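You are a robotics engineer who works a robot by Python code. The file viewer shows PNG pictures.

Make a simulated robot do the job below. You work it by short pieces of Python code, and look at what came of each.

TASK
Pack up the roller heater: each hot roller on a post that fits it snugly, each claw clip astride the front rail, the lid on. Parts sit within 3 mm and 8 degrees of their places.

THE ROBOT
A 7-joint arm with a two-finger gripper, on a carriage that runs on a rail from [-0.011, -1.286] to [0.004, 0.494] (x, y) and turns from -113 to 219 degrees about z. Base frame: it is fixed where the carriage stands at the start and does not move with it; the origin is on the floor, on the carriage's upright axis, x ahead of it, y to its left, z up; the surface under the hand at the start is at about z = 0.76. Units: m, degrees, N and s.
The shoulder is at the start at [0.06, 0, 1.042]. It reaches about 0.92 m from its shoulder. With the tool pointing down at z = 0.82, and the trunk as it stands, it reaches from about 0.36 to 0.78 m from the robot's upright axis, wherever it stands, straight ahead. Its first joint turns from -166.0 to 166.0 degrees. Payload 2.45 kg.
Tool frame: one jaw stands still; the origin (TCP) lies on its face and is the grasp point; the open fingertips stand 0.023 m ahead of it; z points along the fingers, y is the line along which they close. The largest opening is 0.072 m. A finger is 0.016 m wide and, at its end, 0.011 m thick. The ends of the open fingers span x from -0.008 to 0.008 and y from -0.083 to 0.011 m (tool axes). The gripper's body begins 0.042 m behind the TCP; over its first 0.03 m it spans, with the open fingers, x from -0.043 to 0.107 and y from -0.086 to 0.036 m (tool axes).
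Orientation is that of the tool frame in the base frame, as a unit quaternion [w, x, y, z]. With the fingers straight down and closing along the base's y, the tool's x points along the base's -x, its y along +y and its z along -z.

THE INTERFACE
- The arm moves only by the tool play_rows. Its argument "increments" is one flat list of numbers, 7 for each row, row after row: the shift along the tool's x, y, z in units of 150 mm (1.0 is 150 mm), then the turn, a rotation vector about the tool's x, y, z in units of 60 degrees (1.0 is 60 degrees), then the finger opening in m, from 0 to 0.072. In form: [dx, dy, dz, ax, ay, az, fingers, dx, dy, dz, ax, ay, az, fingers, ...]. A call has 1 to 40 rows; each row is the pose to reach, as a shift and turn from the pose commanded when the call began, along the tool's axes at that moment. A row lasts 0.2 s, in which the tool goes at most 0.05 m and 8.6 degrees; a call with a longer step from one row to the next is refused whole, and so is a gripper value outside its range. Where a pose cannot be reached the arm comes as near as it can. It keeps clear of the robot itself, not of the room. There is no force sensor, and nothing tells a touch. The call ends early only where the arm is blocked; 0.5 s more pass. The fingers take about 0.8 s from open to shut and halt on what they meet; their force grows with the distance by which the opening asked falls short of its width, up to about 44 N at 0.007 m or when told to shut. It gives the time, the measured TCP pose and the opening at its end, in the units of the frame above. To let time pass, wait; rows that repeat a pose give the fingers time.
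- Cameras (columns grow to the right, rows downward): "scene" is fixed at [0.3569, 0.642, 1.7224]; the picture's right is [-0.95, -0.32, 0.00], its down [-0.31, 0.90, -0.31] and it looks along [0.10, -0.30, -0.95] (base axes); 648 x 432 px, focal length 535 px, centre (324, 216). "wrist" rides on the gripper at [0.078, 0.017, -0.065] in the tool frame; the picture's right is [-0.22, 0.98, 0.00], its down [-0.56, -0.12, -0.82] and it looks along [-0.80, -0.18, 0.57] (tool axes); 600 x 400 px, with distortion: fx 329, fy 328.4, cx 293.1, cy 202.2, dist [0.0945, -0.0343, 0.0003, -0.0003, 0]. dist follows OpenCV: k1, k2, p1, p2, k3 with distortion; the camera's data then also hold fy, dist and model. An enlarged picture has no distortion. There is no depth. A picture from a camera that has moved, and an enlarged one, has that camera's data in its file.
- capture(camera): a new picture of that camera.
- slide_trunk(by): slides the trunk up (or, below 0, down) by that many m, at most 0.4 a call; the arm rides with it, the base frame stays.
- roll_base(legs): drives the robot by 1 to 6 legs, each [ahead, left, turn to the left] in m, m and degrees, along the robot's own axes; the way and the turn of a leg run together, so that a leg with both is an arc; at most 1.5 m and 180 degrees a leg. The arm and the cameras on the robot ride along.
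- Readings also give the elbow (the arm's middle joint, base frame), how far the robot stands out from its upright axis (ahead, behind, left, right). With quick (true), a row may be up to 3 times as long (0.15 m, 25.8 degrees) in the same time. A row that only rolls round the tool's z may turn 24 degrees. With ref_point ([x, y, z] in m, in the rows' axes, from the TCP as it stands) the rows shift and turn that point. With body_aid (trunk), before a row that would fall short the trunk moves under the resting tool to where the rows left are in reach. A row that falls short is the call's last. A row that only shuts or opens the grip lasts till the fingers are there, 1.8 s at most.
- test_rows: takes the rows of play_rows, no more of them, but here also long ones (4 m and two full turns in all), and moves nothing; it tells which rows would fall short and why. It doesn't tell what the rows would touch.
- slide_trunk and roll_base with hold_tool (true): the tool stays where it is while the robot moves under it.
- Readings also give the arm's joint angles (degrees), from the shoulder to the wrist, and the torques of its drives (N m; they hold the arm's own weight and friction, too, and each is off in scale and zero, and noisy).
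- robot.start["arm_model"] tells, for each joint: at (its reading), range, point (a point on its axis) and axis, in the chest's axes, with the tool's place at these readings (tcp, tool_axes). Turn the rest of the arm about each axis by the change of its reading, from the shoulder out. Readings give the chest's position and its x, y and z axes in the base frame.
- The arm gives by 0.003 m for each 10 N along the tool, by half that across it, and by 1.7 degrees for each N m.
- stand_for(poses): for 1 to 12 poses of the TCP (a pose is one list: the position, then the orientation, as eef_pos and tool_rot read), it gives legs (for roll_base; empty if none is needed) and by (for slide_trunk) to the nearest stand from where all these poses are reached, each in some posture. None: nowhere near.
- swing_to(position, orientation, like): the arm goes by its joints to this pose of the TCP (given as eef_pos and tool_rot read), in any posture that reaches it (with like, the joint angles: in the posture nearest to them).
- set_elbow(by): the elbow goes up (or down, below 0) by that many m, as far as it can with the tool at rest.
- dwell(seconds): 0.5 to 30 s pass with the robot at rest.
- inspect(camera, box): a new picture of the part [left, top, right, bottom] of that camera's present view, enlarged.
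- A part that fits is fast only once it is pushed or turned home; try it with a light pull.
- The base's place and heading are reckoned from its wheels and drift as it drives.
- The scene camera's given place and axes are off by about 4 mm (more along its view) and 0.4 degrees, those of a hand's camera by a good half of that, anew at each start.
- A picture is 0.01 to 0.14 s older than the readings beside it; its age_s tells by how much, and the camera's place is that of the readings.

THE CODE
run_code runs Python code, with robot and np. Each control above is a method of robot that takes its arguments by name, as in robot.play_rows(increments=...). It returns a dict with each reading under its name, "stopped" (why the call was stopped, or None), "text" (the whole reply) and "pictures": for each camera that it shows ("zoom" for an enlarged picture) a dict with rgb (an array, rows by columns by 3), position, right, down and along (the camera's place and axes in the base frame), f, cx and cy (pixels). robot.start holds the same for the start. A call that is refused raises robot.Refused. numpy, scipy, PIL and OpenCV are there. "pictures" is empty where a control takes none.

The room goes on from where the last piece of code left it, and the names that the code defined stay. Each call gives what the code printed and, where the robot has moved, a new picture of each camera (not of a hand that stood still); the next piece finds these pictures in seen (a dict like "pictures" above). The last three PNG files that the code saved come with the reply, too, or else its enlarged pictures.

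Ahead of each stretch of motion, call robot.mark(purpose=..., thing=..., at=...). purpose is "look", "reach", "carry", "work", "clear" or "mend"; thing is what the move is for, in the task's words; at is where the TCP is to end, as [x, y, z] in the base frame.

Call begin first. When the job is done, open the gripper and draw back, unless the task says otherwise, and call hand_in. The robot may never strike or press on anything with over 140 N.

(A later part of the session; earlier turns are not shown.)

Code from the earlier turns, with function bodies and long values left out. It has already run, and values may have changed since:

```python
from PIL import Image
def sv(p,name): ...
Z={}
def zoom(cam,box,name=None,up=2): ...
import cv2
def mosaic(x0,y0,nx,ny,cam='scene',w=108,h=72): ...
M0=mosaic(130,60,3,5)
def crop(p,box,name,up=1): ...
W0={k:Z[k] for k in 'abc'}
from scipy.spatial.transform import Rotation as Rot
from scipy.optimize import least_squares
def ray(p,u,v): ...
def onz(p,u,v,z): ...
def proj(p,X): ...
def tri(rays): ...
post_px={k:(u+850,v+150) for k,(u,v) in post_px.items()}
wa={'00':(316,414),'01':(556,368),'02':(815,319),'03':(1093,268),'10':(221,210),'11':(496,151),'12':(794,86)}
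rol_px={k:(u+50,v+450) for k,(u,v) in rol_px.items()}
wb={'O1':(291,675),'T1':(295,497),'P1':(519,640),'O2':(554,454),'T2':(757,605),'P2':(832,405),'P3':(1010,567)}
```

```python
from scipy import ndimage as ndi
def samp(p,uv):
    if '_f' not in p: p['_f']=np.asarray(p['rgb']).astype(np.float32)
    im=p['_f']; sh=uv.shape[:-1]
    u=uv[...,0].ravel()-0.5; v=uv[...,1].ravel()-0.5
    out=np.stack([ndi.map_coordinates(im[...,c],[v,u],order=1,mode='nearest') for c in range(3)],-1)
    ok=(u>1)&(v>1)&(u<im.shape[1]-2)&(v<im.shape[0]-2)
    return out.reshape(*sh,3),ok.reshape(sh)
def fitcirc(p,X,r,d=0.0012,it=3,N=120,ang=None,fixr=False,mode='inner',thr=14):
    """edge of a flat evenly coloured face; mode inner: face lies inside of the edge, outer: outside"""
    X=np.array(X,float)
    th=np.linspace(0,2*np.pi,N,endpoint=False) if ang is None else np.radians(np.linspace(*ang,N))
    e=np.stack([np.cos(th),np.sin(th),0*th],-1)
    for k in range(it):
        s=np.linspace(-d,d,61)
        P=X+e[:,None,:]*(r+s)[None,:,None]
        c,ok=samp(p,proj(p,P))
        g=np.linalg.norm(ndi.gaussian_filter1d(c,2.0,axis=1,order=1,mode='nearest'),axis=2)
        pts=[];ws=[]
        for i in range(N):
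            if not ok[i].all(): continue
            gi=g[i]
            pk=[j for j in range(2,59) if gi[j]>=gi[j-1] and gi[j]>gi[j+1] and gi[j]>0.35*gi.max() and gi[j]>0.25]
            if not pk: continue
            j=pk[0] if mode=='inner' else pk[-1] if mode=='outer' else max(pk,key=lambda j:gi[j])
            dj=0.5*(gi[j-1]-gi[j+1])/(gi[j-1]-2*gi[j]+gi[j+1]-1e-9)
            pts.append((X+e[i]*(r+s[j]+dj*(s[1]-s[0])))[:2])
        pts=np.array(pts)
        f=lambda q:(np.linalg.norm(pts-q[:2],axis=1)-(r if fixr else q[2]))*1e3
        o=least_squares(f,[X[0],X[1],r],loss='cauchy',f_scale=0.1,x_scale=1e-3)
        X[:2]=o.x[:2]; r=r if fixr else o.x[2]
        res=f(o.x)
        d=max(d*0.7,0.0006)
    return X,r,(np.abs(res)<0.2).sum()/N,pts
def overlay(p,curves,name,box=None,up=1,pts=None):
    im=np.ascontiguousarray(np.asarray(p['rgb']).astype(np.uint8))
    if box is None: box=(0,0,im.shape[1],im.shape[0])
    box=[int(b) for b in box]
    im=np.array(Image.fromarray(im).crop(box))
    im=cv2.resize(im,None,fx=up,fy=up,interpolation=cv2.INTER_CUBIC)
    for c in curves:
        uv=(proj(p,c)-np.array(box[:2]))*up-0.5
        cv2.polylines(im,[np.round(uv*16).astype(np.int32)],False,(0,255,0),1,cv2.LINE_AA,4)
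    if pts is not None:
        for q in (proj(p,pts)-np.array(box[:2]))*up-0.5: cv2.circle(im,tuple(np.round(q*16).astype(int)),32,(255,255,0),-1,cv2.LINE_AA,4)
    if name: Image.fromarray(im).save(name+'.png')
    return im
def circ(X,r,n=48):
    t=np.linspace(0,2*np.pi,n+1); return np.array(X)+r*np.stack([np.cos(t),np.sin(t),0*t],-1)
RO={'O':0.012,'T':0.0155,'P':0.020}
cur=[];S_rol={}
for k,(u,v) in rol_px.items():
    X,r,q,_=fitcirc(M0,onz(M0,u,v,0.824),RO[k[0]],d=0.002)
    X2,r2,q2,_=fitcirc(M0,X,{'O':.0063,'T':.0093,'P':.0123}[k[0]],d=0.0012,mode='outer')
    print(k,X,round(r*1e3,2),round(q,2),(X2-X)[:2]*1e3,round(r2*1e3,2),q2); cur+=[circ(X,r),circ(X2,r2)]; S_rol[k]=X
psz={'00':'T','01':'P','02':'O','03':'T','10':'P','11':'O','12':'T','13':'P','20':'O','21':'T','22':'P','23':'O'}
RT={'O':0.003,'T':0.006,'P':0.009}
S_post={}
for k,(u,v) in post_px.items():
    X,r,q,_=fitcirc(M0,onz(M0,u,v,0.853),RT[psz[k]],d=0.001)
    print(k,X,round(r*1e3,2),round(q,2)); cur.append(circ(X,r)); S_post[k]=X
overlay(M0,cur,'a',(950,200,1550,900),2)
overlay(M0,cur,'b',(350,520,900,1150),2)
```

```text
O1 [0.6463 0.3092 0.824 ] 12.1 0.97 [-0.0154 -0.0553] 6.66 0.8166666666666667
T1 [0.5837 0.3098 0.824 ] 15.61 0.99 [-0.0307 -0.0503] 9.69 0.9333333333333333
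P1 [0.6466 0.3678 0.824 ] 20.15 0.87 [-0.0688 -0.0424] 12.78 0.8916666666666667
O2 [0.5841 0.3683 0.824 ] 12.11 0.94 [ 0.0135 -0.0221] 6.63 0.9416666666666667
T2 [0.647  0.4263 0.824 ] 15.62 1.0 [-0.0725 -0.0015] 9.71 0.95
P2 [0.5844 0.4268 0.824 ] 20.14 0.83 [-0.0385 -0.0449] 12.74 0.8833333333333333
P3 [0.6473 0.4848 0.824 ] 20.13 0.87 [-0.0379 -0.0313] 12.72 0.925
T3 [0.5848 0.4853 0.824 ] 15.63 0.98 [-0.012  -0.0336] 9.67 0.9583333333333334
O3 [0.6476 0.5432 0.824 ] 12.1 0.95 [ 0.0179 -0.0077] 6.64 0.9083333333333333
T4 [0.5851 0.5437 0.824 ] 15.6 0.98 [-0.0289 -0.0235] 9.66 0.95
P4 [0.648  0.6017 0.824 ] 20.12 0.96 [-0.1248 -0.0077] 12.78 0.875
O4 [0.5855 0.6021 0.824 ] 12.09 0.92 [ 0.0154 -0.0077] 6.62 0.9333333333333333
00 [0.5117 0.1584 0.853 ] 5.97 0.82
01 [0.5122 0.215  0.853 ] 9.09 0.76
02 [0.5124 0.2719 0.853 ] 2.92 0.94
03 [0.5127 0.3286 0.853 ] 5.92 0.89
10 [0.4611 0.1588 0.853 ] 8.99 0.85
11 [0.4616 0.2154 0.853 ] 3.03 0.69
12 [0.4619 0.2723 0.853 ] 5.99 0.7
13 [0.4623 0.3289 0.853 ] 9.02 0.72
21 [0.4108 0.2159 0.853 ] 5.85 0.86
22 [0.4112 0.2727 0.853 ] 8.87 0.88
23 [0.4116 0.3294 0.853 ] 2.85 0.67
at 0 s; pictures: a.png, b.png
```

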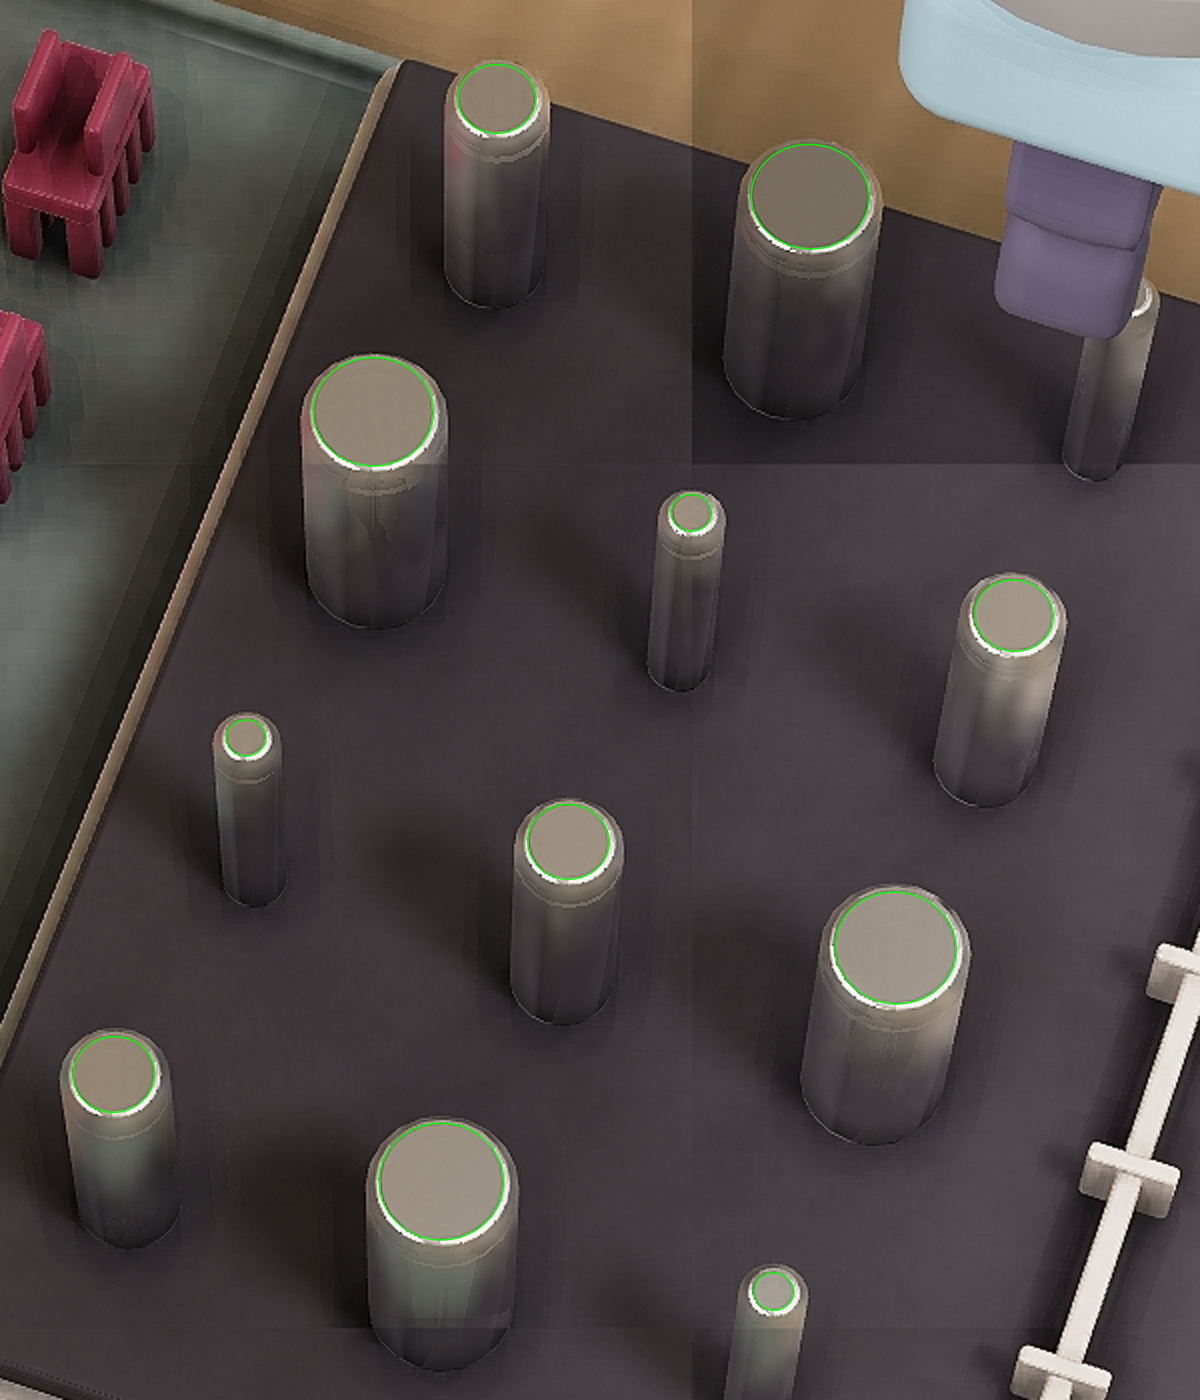

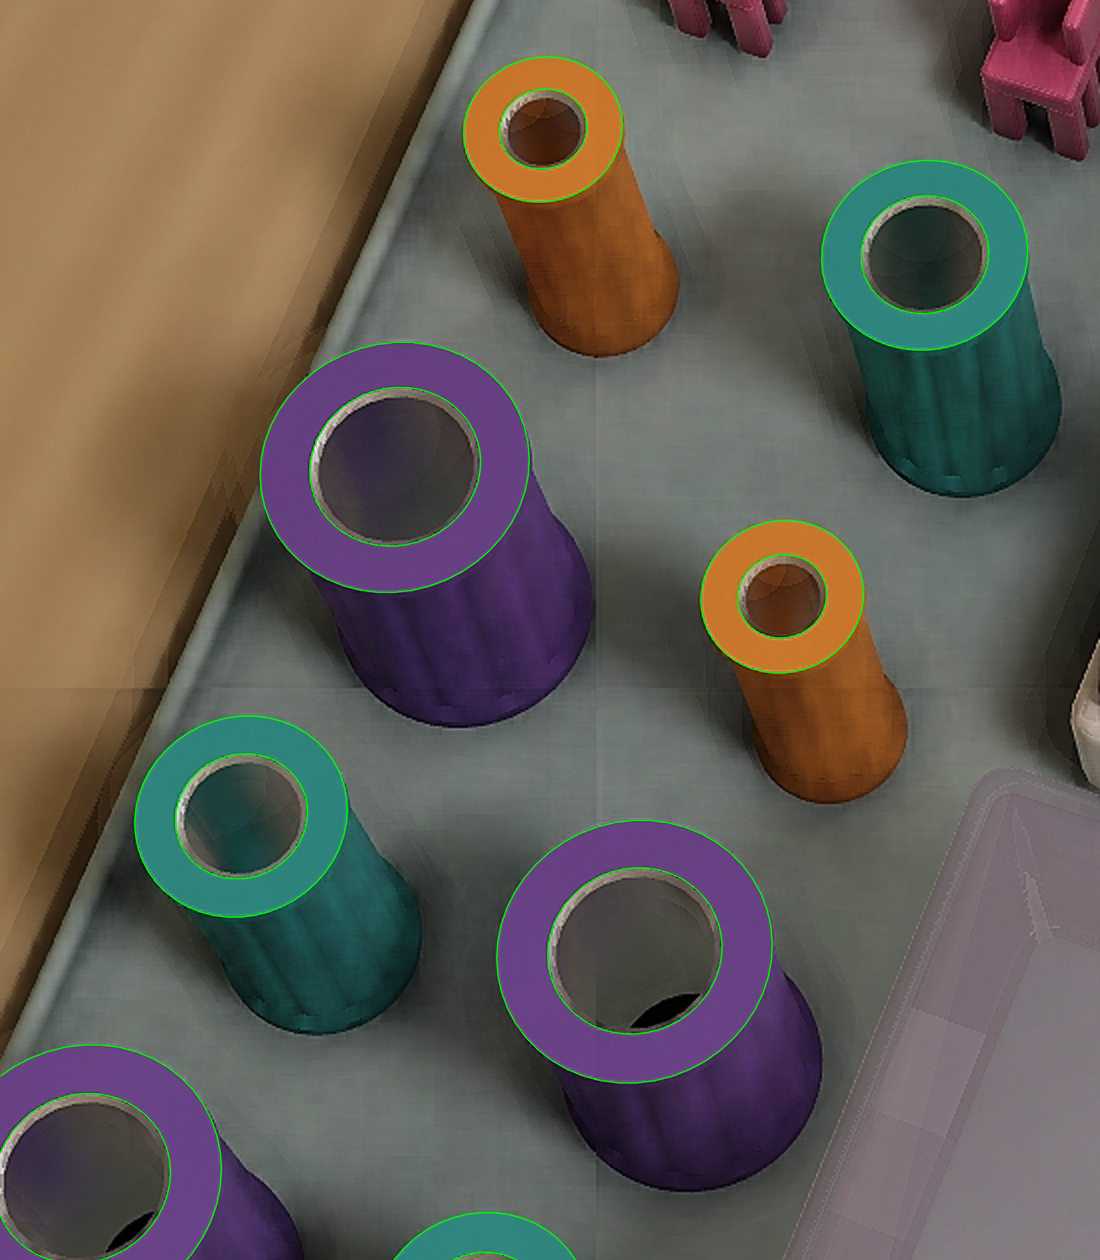

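```python
def camR(p):
    R=np.stack([p['right'],p['down'],p['along']],1).astype(float)
    U,_,Vt=np.linalg.svd(R); return U@Vt
CAL={'scene':np.zeros(6),'wrist':np.zeros(6)}
def corr(pos,R,dl):
    return pos+R@dl[:3],R@Rot.from_rotvec(dl[3:]).as_matrix()
def cal(p,cam):
    q=dict(p); q['nom']=p.get('nom') or (np.array(p['position'],float),camR(p))
    pos,R=corr(*q['nom'],CAL[cam])
    q.update(position=pos,right=R[:,0],down=R[:,1],along=R[:,2]); return q
def wproj_raw(pw,X):
    X=(np.asarray(X)-pw['position'])@camR(pw); x=X[...,0]/X[...,2];y=X[...,1]/X[...,2]
    r2=x*x+y*y; k=1+0.0945*r2-0.0343*r2*r2
    return np.stack([293.1+329*x*k,202.2+328.4*y*k],-1),X[...,2]
def wzoom(pw,X,half=60):
    (u,v),dep=wproj_raw(pw,X)
    w=half*2;h=w*2/3
    l=min(max(u-w/2,0),600-w);t=min(max(v-h/2,0),400-h)
    return cal(robot.inspect(camera='wrist',box=[int(l),int(t),int(l+w),int(t+h)])['pictures']['zoom'],'wrist')
OBS=[]  # (cam, view, landmark, nominal pos, nominal R, normalised xy, sigma)
def addobs(cam,view,lm,p,X,sig):
    uv=proj(p,X); nom=p.get('nom') or (np.array(p['position'],float),camR(p))
    OBS.append((cam,view,lm,nom[0],nom[1],(uv-[p['cx'],p['cy']])/p['f'],sig))
for k,X in S_rol.items(): addobs('scene','s0',k,M0,X,0.00008)
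for k,X in S_post.items(): addobs('scene','s0',k,M0,X,0.00012)
pw=cal(robot.start['pictures']['wrist'],'wrist')
ims=[]
for k,(u,v) in wb.items():
    X=onz(W0['b'],u/2,v/2,0.824); p=wzoom(pw,X,50)
    X,r,q,_=fitcirc(p,X,RO[k[0]],d=0.002); print(k,X,r,q); addobs('wrist','w0',k,p,X,0.0005)
    ims.append(cv2.resize(overlay(p,[circ(X,r)],None),(450,300)))
for k,(u,v) in wa.items():
    X=onz(W0['a'],u/2,v/2,0.853); p=wzoom(pw,X,50)
    X,r,q,_=fitcirc(p,X,RT[psz[k]],d=0.001); print(k,X,r,q); addobs('wrist','w0',k,p,X,0.0007)
    ims.append(cv2.resize(overlay(p,[circ(X,r)],None),(450,300)))
def sheet(ims,name,nc=3):
    ims=list(ims)
    while len(ims)%nc: ims.append(ims[0]*0)
    Image.fromarray(np.vstack([np.hstack(ims[i:i+nc]) for i in range(0,len(ims),nc)])).save(name+'.png')
sheet(ims,'a',4)
```

```text
O1 [0.6424 0.3134 0.824 ] 0.012147808720360814 1.0
T1 [0.5794 0.3135 0.824 ] 0.01568457988685228 0.9833333333333333
P1 [0.6424 0.3721 0.824 ] 0.02022763706521849 0.975
O2 [0.5795 0.3721 0.824 ] 0.012158649400614728 1.0
T2 [0.6423 0.4307 0.824 ] 0.015651199576575767 1.0
P2 [0.5795 0.4306 0.824 ] 0.02023261417914027 0.9916666666666667
P3 [0.6424 0.4892 0.824 ] 0.020218413428657413 0.9833333333333333
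00 [0.5096 0.1617 0.853 ] 0.006185496028365265 0.6333333333333333
01 [0.5096 0.219  0.853 ] 0.009125067431499996 0.7
02 [0.5098 0.2765 0.853 ] 0.0028164908393532176 1.0
03 [0.5098 0.3338 0.853 ] 0.005922102204303992 0.9333333333333333
10 [0.4583 0.1619 0.853 ] 0.00918924977993865 0.8083333333333333
11 [0.4583 0.2191 0.853 ] 0.0030130758419521417 0.8416666666666667
12 [0.4583 0.2764 0.853 ] 0.005964056663108087 0.8416666666666667
at 0 s; pictures: a.png
```

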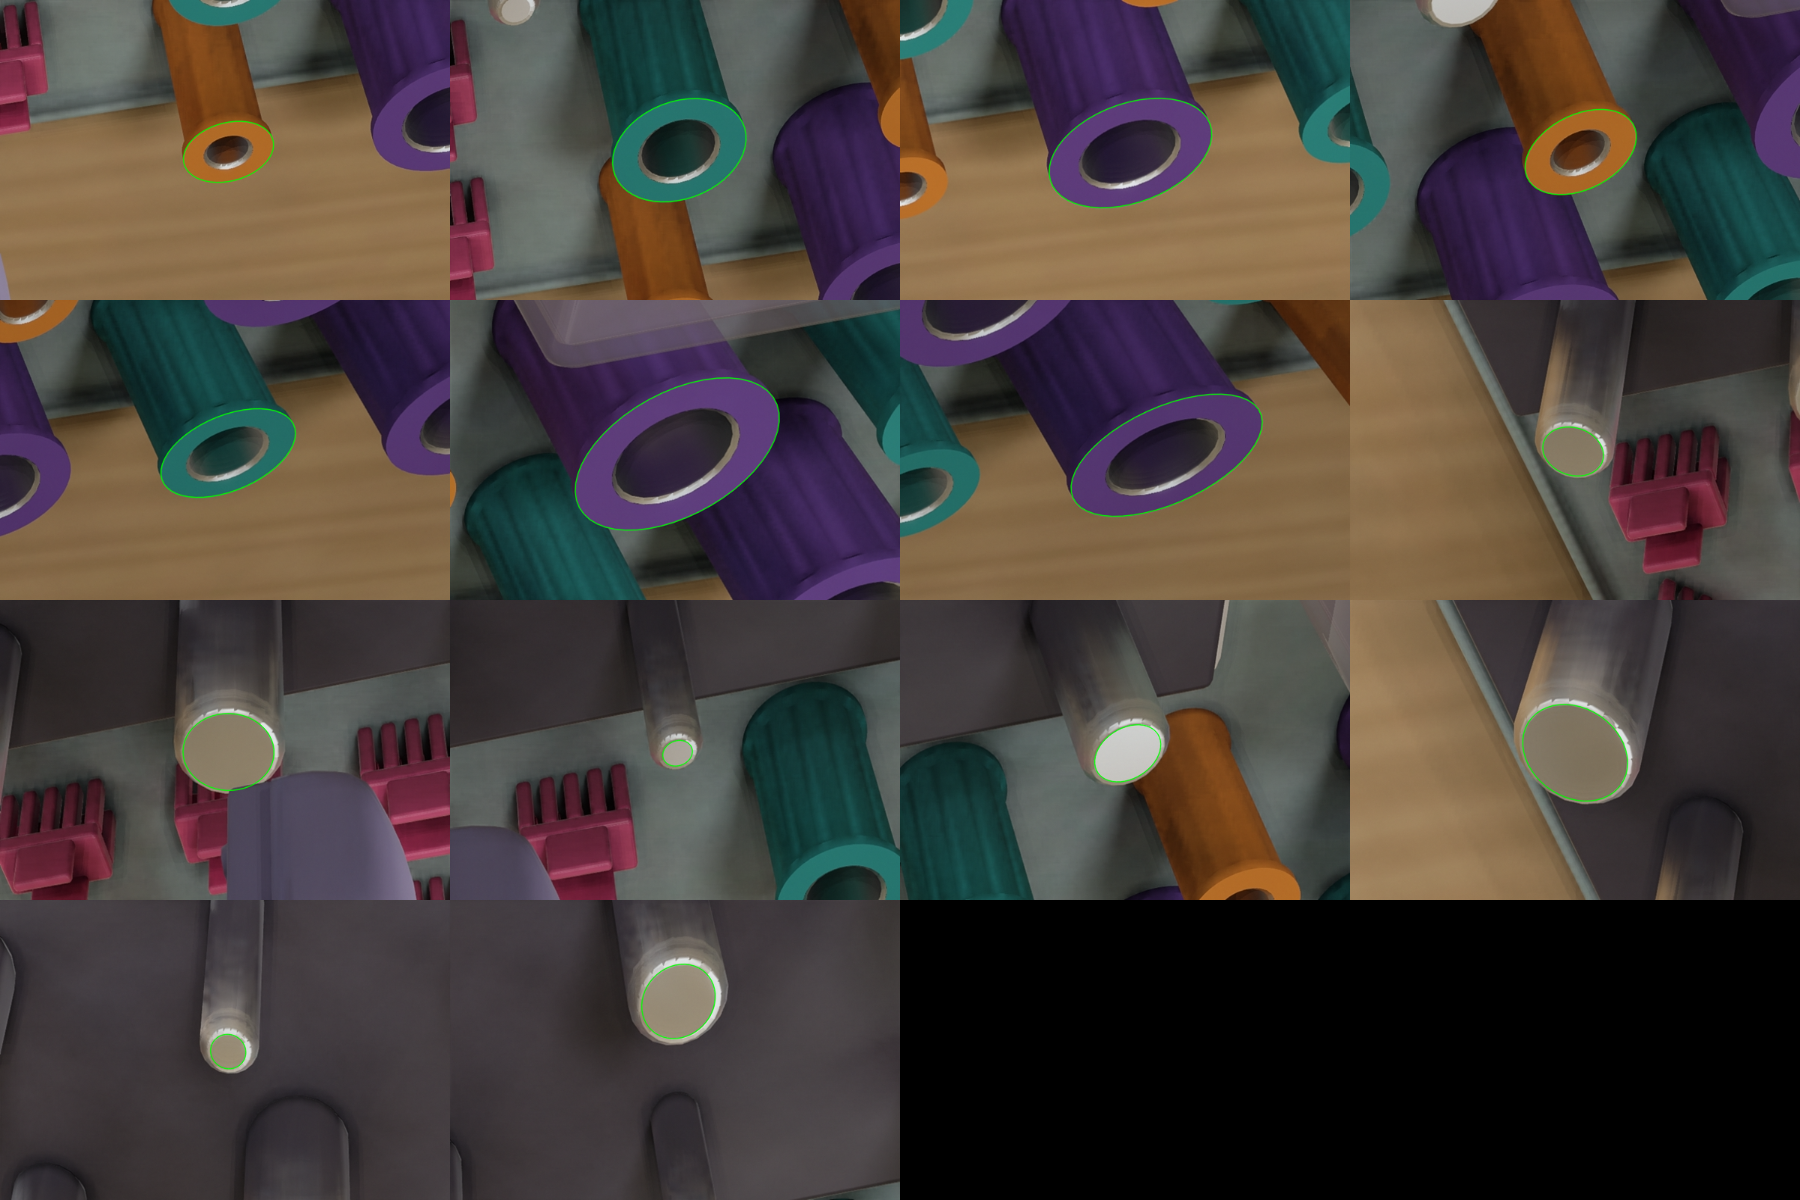

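```python
LM={}
for k,X in S_rol.items(): LM[k]=X.copy()
for k,X in S_post.items(): LM[k]=X.copy()
VST={'w0':0}   # stand of each wrist view
EXTRA=[]
def BA(refstand=0,verbose=True,sp=0.00025,sr=np.radians(0.06)):
    global LM,BAinfo
    lms=sorted({o[2] for o in OBS if o[2][0] in 'OTP' and len(o[2])==2})
    views=sorted({o[1] for o in OBS if o[0]=='wrist'})
    stands=sorted({VST[v] for v in views}-{refstand})
    n0=12;n1=n0+7;n2=n1+2*len(lms);n3=n2+6*len(views);n4=n3+3*len(stands)
    x0=np.zeros(n4);x0[:6]=CAL['scene'];x0[6:12]=CAL['wrist']
    x0[n0:n1]=[LM['00'][0],LM['00'][1],0,0.0507,0.057,LM['00'][2],LM['O1'][2]]
    x0[n1:n2]=np.ravel([LM[k][:2] for k in lms])
    def unpack(x):
        g=x[n0:n1];L={}
        c,s=np.cos(g[2]),np.sin(g[2])
        for i in range(3):
            for j in range(4):
                a,b=-i*g[3],j*g[4]; L[f'{i}{j}']=np.array([g[0]+c*a-s*b,g[1]+s*a+c*b,g[5]])
        for i,k in enumerate(lms): L[k]=np.array([x[n1+2*i],x[n1+2*i+1],g[6]])
        return L
    def f(x,det=False):
        L=unpack(x);r=[];cache={}
        for cam,view,lm,pos,R,xy,sig in OBS:
            if view not in cache:
                if cam=='scene': P,Q=corr(pos,R,x[:6])
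                else:
                    i=views.index(view);e=x[n2+6*i:n2+6*i+6]
                    P,Q=corr(pos,R,x[6:12]);P,Q=corr(P,Q,e)
                    if VST[view]!=refstand:
                        j=stands.index(VST[view]);b=x[n3+3*j:n3+3*j+3];Rb=Rot.from_rotvec([0,0,b[2]]).as_matrix()
                        P=Rb@P+[b[0],b[1],0];Q=Rb@Q
                cache[view]=P,Q
            P,Q=cache[view]
            Y=(L[lm]-P)@Q; r.append((Y[:2]/Y[2]-xy)/sig)
        r=np.concatenate(r)
        if det: return r.reshape(-1,2)
        r=r/(1+(r/3)**2)**0.25
        pr=[x[:3]/[.006,.006,.008],x[3:6]/np.radians(.4),x[6:9]/.002,x[9:12]/np.radians(.25)]
        pr.append((x[n2:n3].reshape(-1,6)/([sp]*3+[sr]*3)).ravel())
        pr.append((x[n3:n4].reshape(-1,3)/[.004,.004,.005]).ravel())
        for e in EXTRA: pr.append(e(x[6:12]))
        return np.concatenate([r]+pr)
    o=least_squares(f,x0,x_scale=1e-3)
    x=o.x;sd=np.sqrt(np.diag(np.linalg.inv(o.jac.T@o.jac)))
    CAL['scene']=x[:6].copy();CAL['wrist']=x[6:12].copy();LM.update(unpack(x))
    BAinfo=dict(grid=x[n0:n1],views={v:x[n2+6*i:n2+6*i+6] for i,v in enumerate(views)},res=f(x,True),stand=x[n3:n4])
    if verbose:
        print('scene',x[:3]*1e3,np.degrees(x[3:6]));print('wrist',x[6:9]*1e3,np.degrees(x[9:12]),'sd',sd[6:9]*1e3,np.degrees(sd[9:12]))
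        print('grid',x[n0:n1],'sd',sd[n0:n1]);print('stand',x[n3:n4])
        r=f(x,True)
        for v in ['s0']+views:
            m=[o_[1]==v for o_ in OBS];e=BAinfo['views'].get(v,np.zeros(6));print(v,sum(m),'rms',np.sqrt((r[m]**2).mean()).round(2),(e[:3]*1e3).round(2),np.degrees(e[3:]).round(3))
BA()
def pose(r): 
    q=r['tool_rot'];return np.array(r['eef_pos'],float),Rot.from_quat([q[1],q[2],q[3],q[0]]).as_matrix()
T0,R0=pose(robot.start)
print('cam in tool',R0.T@(pw['nom'][0]-T0),R0.T@pw['nom'][1])
def boxl(x,y,z):
    c=[np.array([a,b,c_]) for a in x for b in y for c_ in z]
    return [np.array([c[i],c[j]]) for i in range(8) for j in range(i+1,8) if bin(i^j).count('1')==1]
fing=boxl((-.008,.008),(0,.011),(-.02,.023))+boxl((-.008,.008),(-.083,-.072),(-.02,.023))
pa=robot.inspect(camera='wrist',box=[220,85,400,205])['pictures']['zoom']
pb=robot.inspect(camera='wrist',box=[0,120,180,240])['pictures']['zoom']
pc=robot.inspect(camera='wrist',box=[220,170,400,290])['pictures']['zoom']
FP=[pa,pb,pc]
for n,p in zip('abc',FP): overlay(p,[T0+c@R0.T for c in fing],n,up=2)
```

```text
scene [ 3.308   1.2242 -0.8373] [-0.1789  0.0837 -0.1997]
wrist [0.0706 0.2167 0.3228] [ 0.2186 -0.0669  0.0875] sd [1.9518 1.9506 1.9428] [0.13   0.1826 0.1449]
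grid [ 0.5058  0.1633 -0.0038  0.0504  0.0564  0.8562  0.8243] sd [0.0028 0.0026 0.0038 0.0006 0.0006 0.0037 0.0041]
stand []
s0 23 rms 0.38 [0. 0. 0.] [0. 0. 0.]
w0 14 rms 0.3 [0.   0.   0.01] [ 0.013 -0.004  0.005]
cam in tool [ 0.0802  0.0156 -0.0656] [[-0.2178 -0.5573 -0.8012]
 [ 0.976  -0.1244 -0.1788]
 [ 0.     -0.8209  0.5711]]
at 0 s; pictures: a.png, b.png, c.png
```

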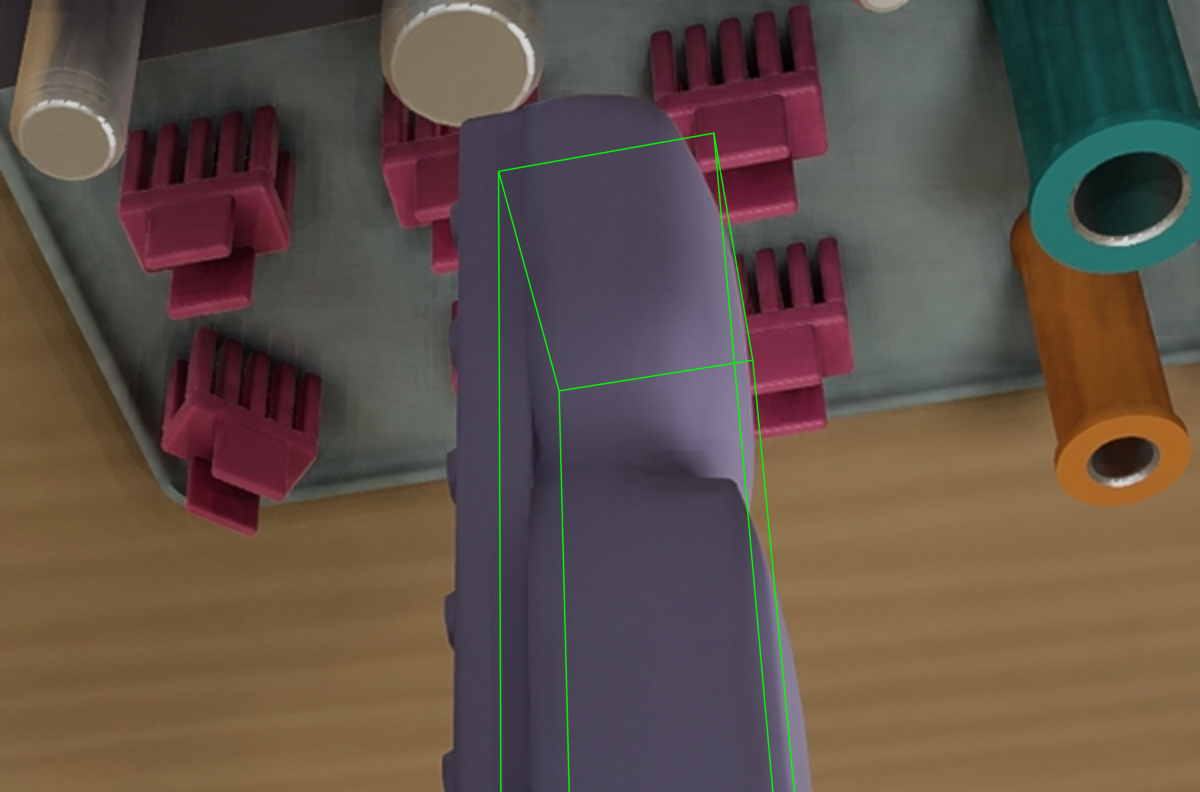

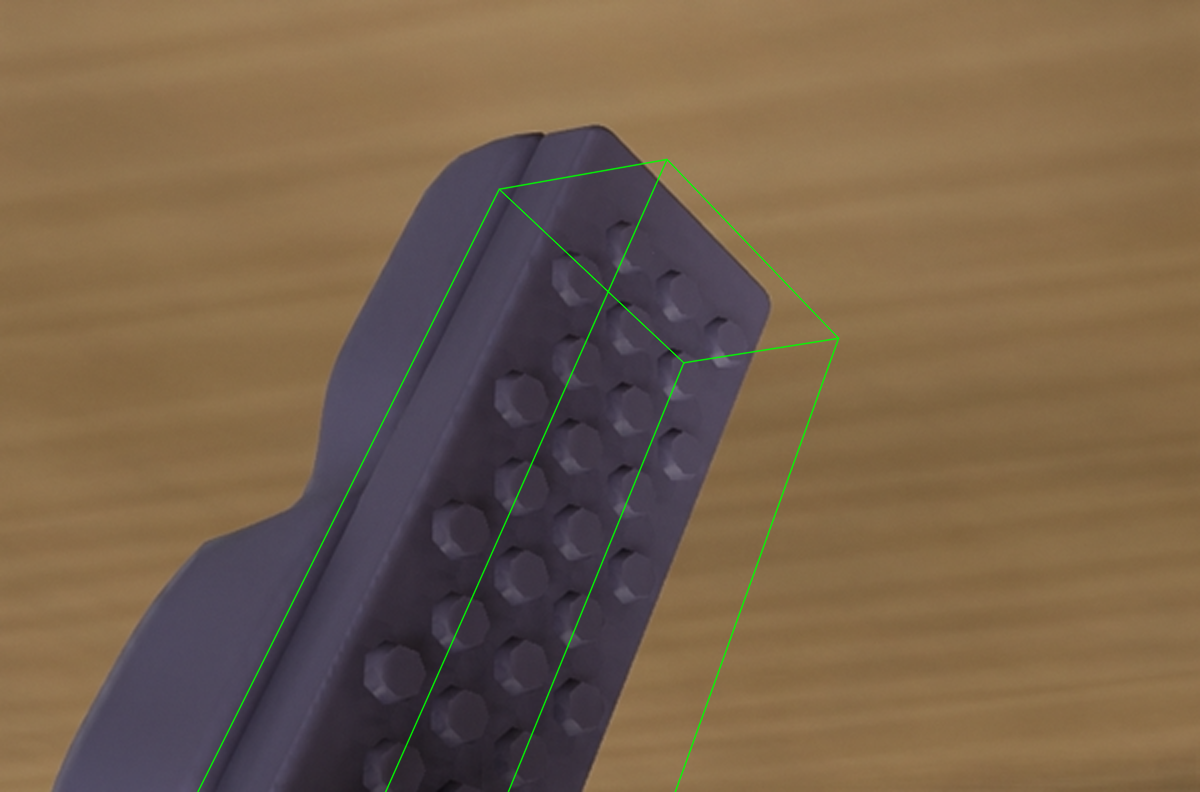

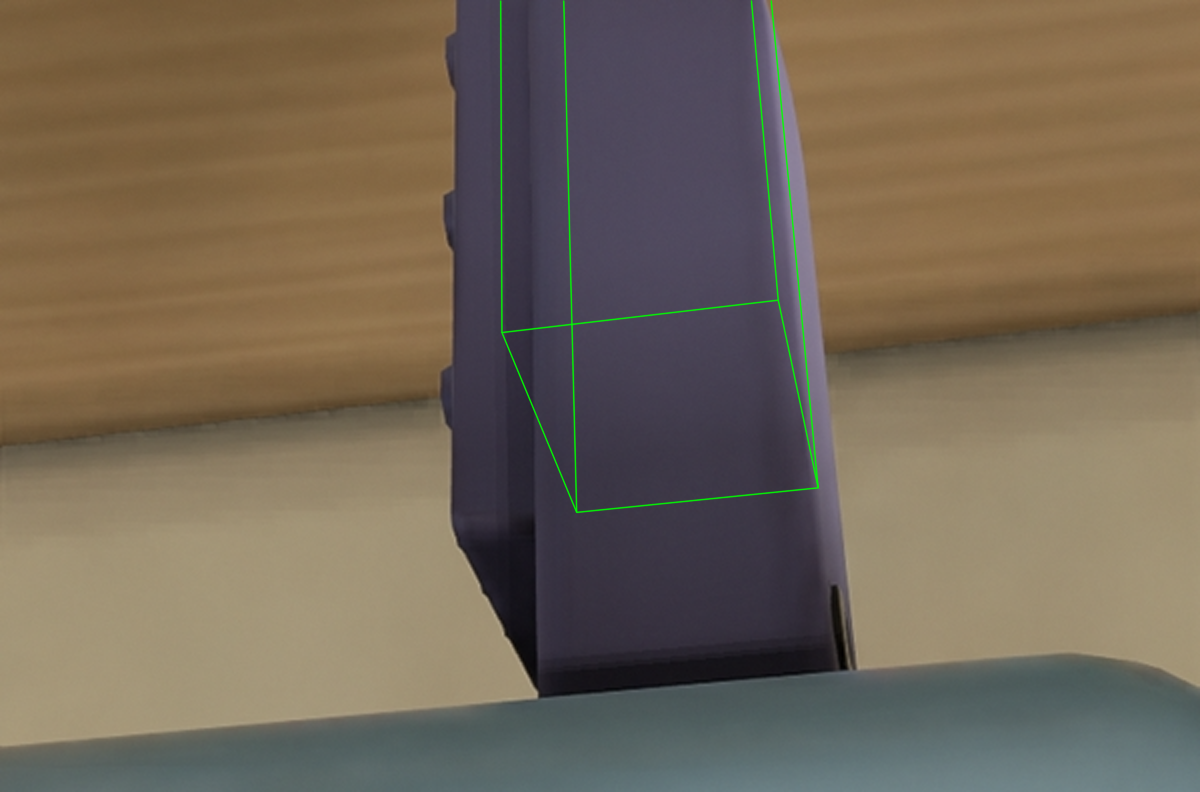

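```python
FO=[(pa,(461/2,118/2),(0.008,0,0.023)),(pb,(601/2,121/2),(0.008,-0.072,0.023)),(pb,(774/2,299/2),(-0.008,-0.072,0.023)),(pa,(457/2,700/2),None),(pc,(452/2,480/2),None)]
def fres(dl,sig=0.0005):
    out=[]
    for p,uv,X in FO:
        P,Q=corr(np.array(p['position']),camR(p),dl)
        d=Q@np.array([(uv[0]-p['cx'])/p['f'],(uv[1]-p['cy'])/p['f'],1]);d=R0.T@d/np.linalg.norm(d);o=R0.T@(P-T0)
        if X is not None: out+=list(np.cross(np.array(X)-o,d)/sig)
        else: out.append((o+d*(0.008-o[0])/d[0])[1]/sig/1.5)
    return np.array(out)
EXTRA[:]=[fres]
BA()
print(fres(CAL['wrist']).round(2))
pw=cal(pw,'wrist');print('cam in tool',R0.T@(pw['position']-T0))
for n,p in zip('ab',FP): overlay(cal(p,'wrist'),[T0+c@R0.T for c in fing],n,up=2)
for k in sorted(LM): print(k,LM[k])
```

```text
scene [ 1.1682  0.5444 -0.2587] [-0.2095 -0.0034 -0.3111]
wrist [1.8834 2.2129 2.9952] [0.1804 0.0485 0.027 ] sd [0.4441 0.4334 0.8914] [0.1286 0.1695 0.1357]
grid [ 0.5095  0.165  -0.0016  0.0503  0.0563  0.8569  0.8251] sd [0.0021 0.0013 0.0035 0.0005 0.0006 0.0029 0.0032]
stand []
s0 23 rms 0.38 [0. 0. 0.] [0. 0. 0.]
w0 14 rms 0.31 [0. 0. 0.] [ 0.016 -0.007  0.004]
[-0.17 -0.07 -0.14  0.19 -0.29 -0.14  0.15  0.69  0.84  0.26  0.12]
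cam in tool [ 0.0762  0.0167 -0.0657]
00 [0.5095 0.165  0.8569]
01 [0.5096 0.2213 0.8569]
02 [0.5097 0.2776 0.8569]
03 [0.5098 0.3339 0.8569]
10 [0.4593 0.1651 0.8569]
11 [0.4594 0.2214 0.8569]
12 [0.4594 0.2777 0.8569]
13 [0.4595 0.334  0.8569]
20 [0.409  0.1652 0.8569]
21 [0.4091 0.2215 0.8569]
22 [0.4092 0.2778 0.8569]
23 [0.4093 0.3341 0.8569]
O1 [0.6434 0.3146 0.8251]
O2 [0.5811 0.373  0.8251]
O3 [0.6437 0.5478 0.8251]
O4 [0.5815 0.6062 0.8251]
P1 [0.6434 0.3729 0.8251]
P2 [0.5812 0.4313 0.8251]
P3 [0.6436 0.4895 0.8251]
P4 [0.6438 0.606  0.8251]
T1 [0.581  0.3147 0.8251]
T2 [0.6435 0.4312 0.8251]
T3 [0.5813 0.4896 0.8251]
T4 [0.5814 0.5479 0.8251]
at 0 s; pictures: a.png, b.png
```

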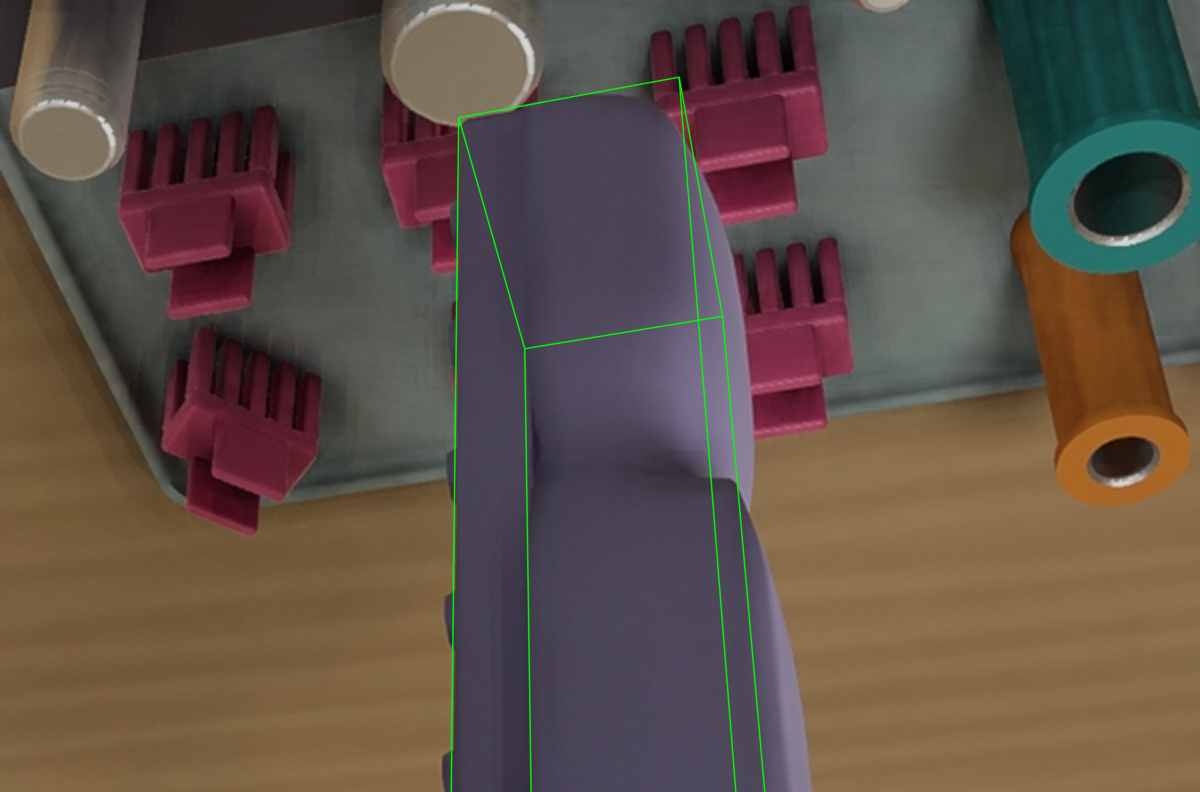

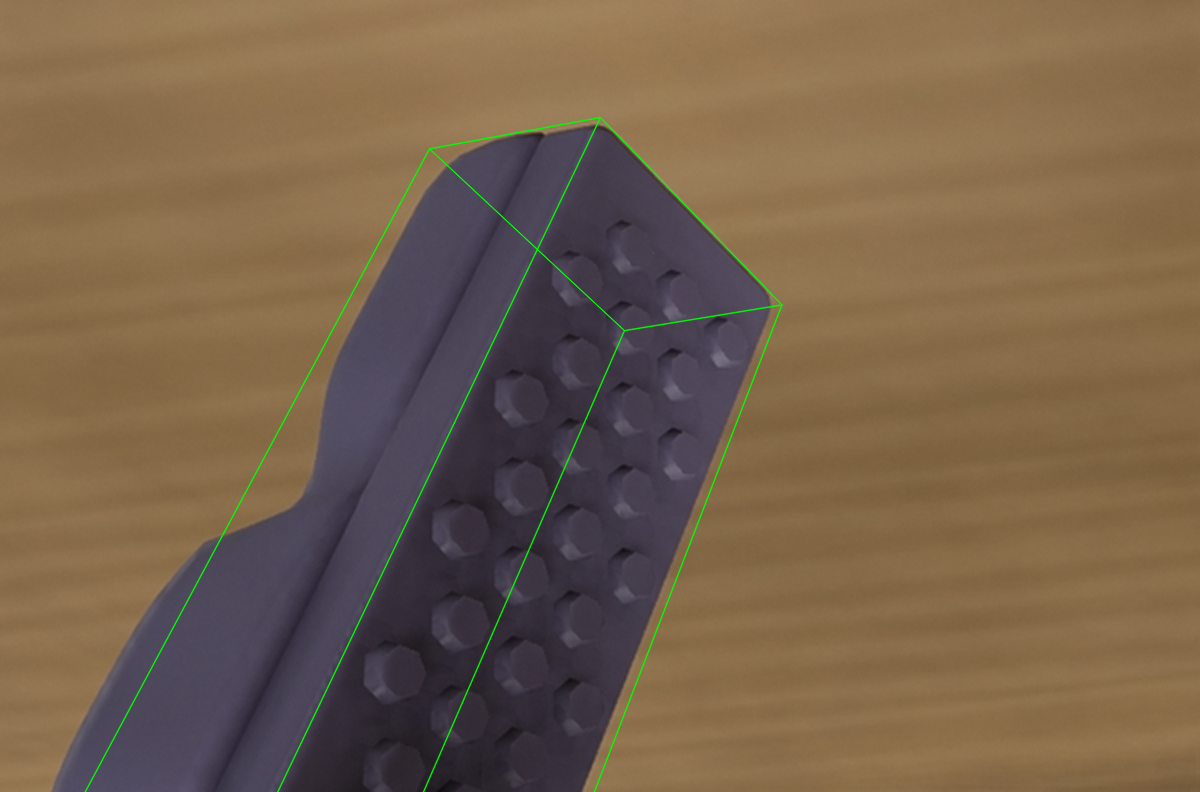

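```python
MS=cal(M0,'scene')
def gridcrop(p,box,up,name,step=20):
    im=overlay(p,[],None,box,up)
    for u in range((box[0]//step+1)*step,box[2],step):
        x=int((u-box[0])*up);cv2.line(im,(x,0),(x,8),(255,255,0),1);cv2.putText(im,str(u),(x-15,20),0,0.4,(255,255,0),1)
    for v in range((box[1]//step+1)*step,box[3],step):
        y=int((v-box[1])*up);cv2.line(im,(0,y),(8,y),(255,255,0),1);cv2.putText(im,str(v),(10,y+4),0,0.4,(255,255,0),1)
    Image.fromarray(im).save(name+'.png')
gridcrop(MS,(770,120,1050,360),5,'a')
gridcrop(MS,(1400,850,1600,1130),5,'b')
gridcrop(MS,(1560,370,1770,560),6,'c')
```

```text
at 0 s; pictures: a.png, b.png, c.png
```

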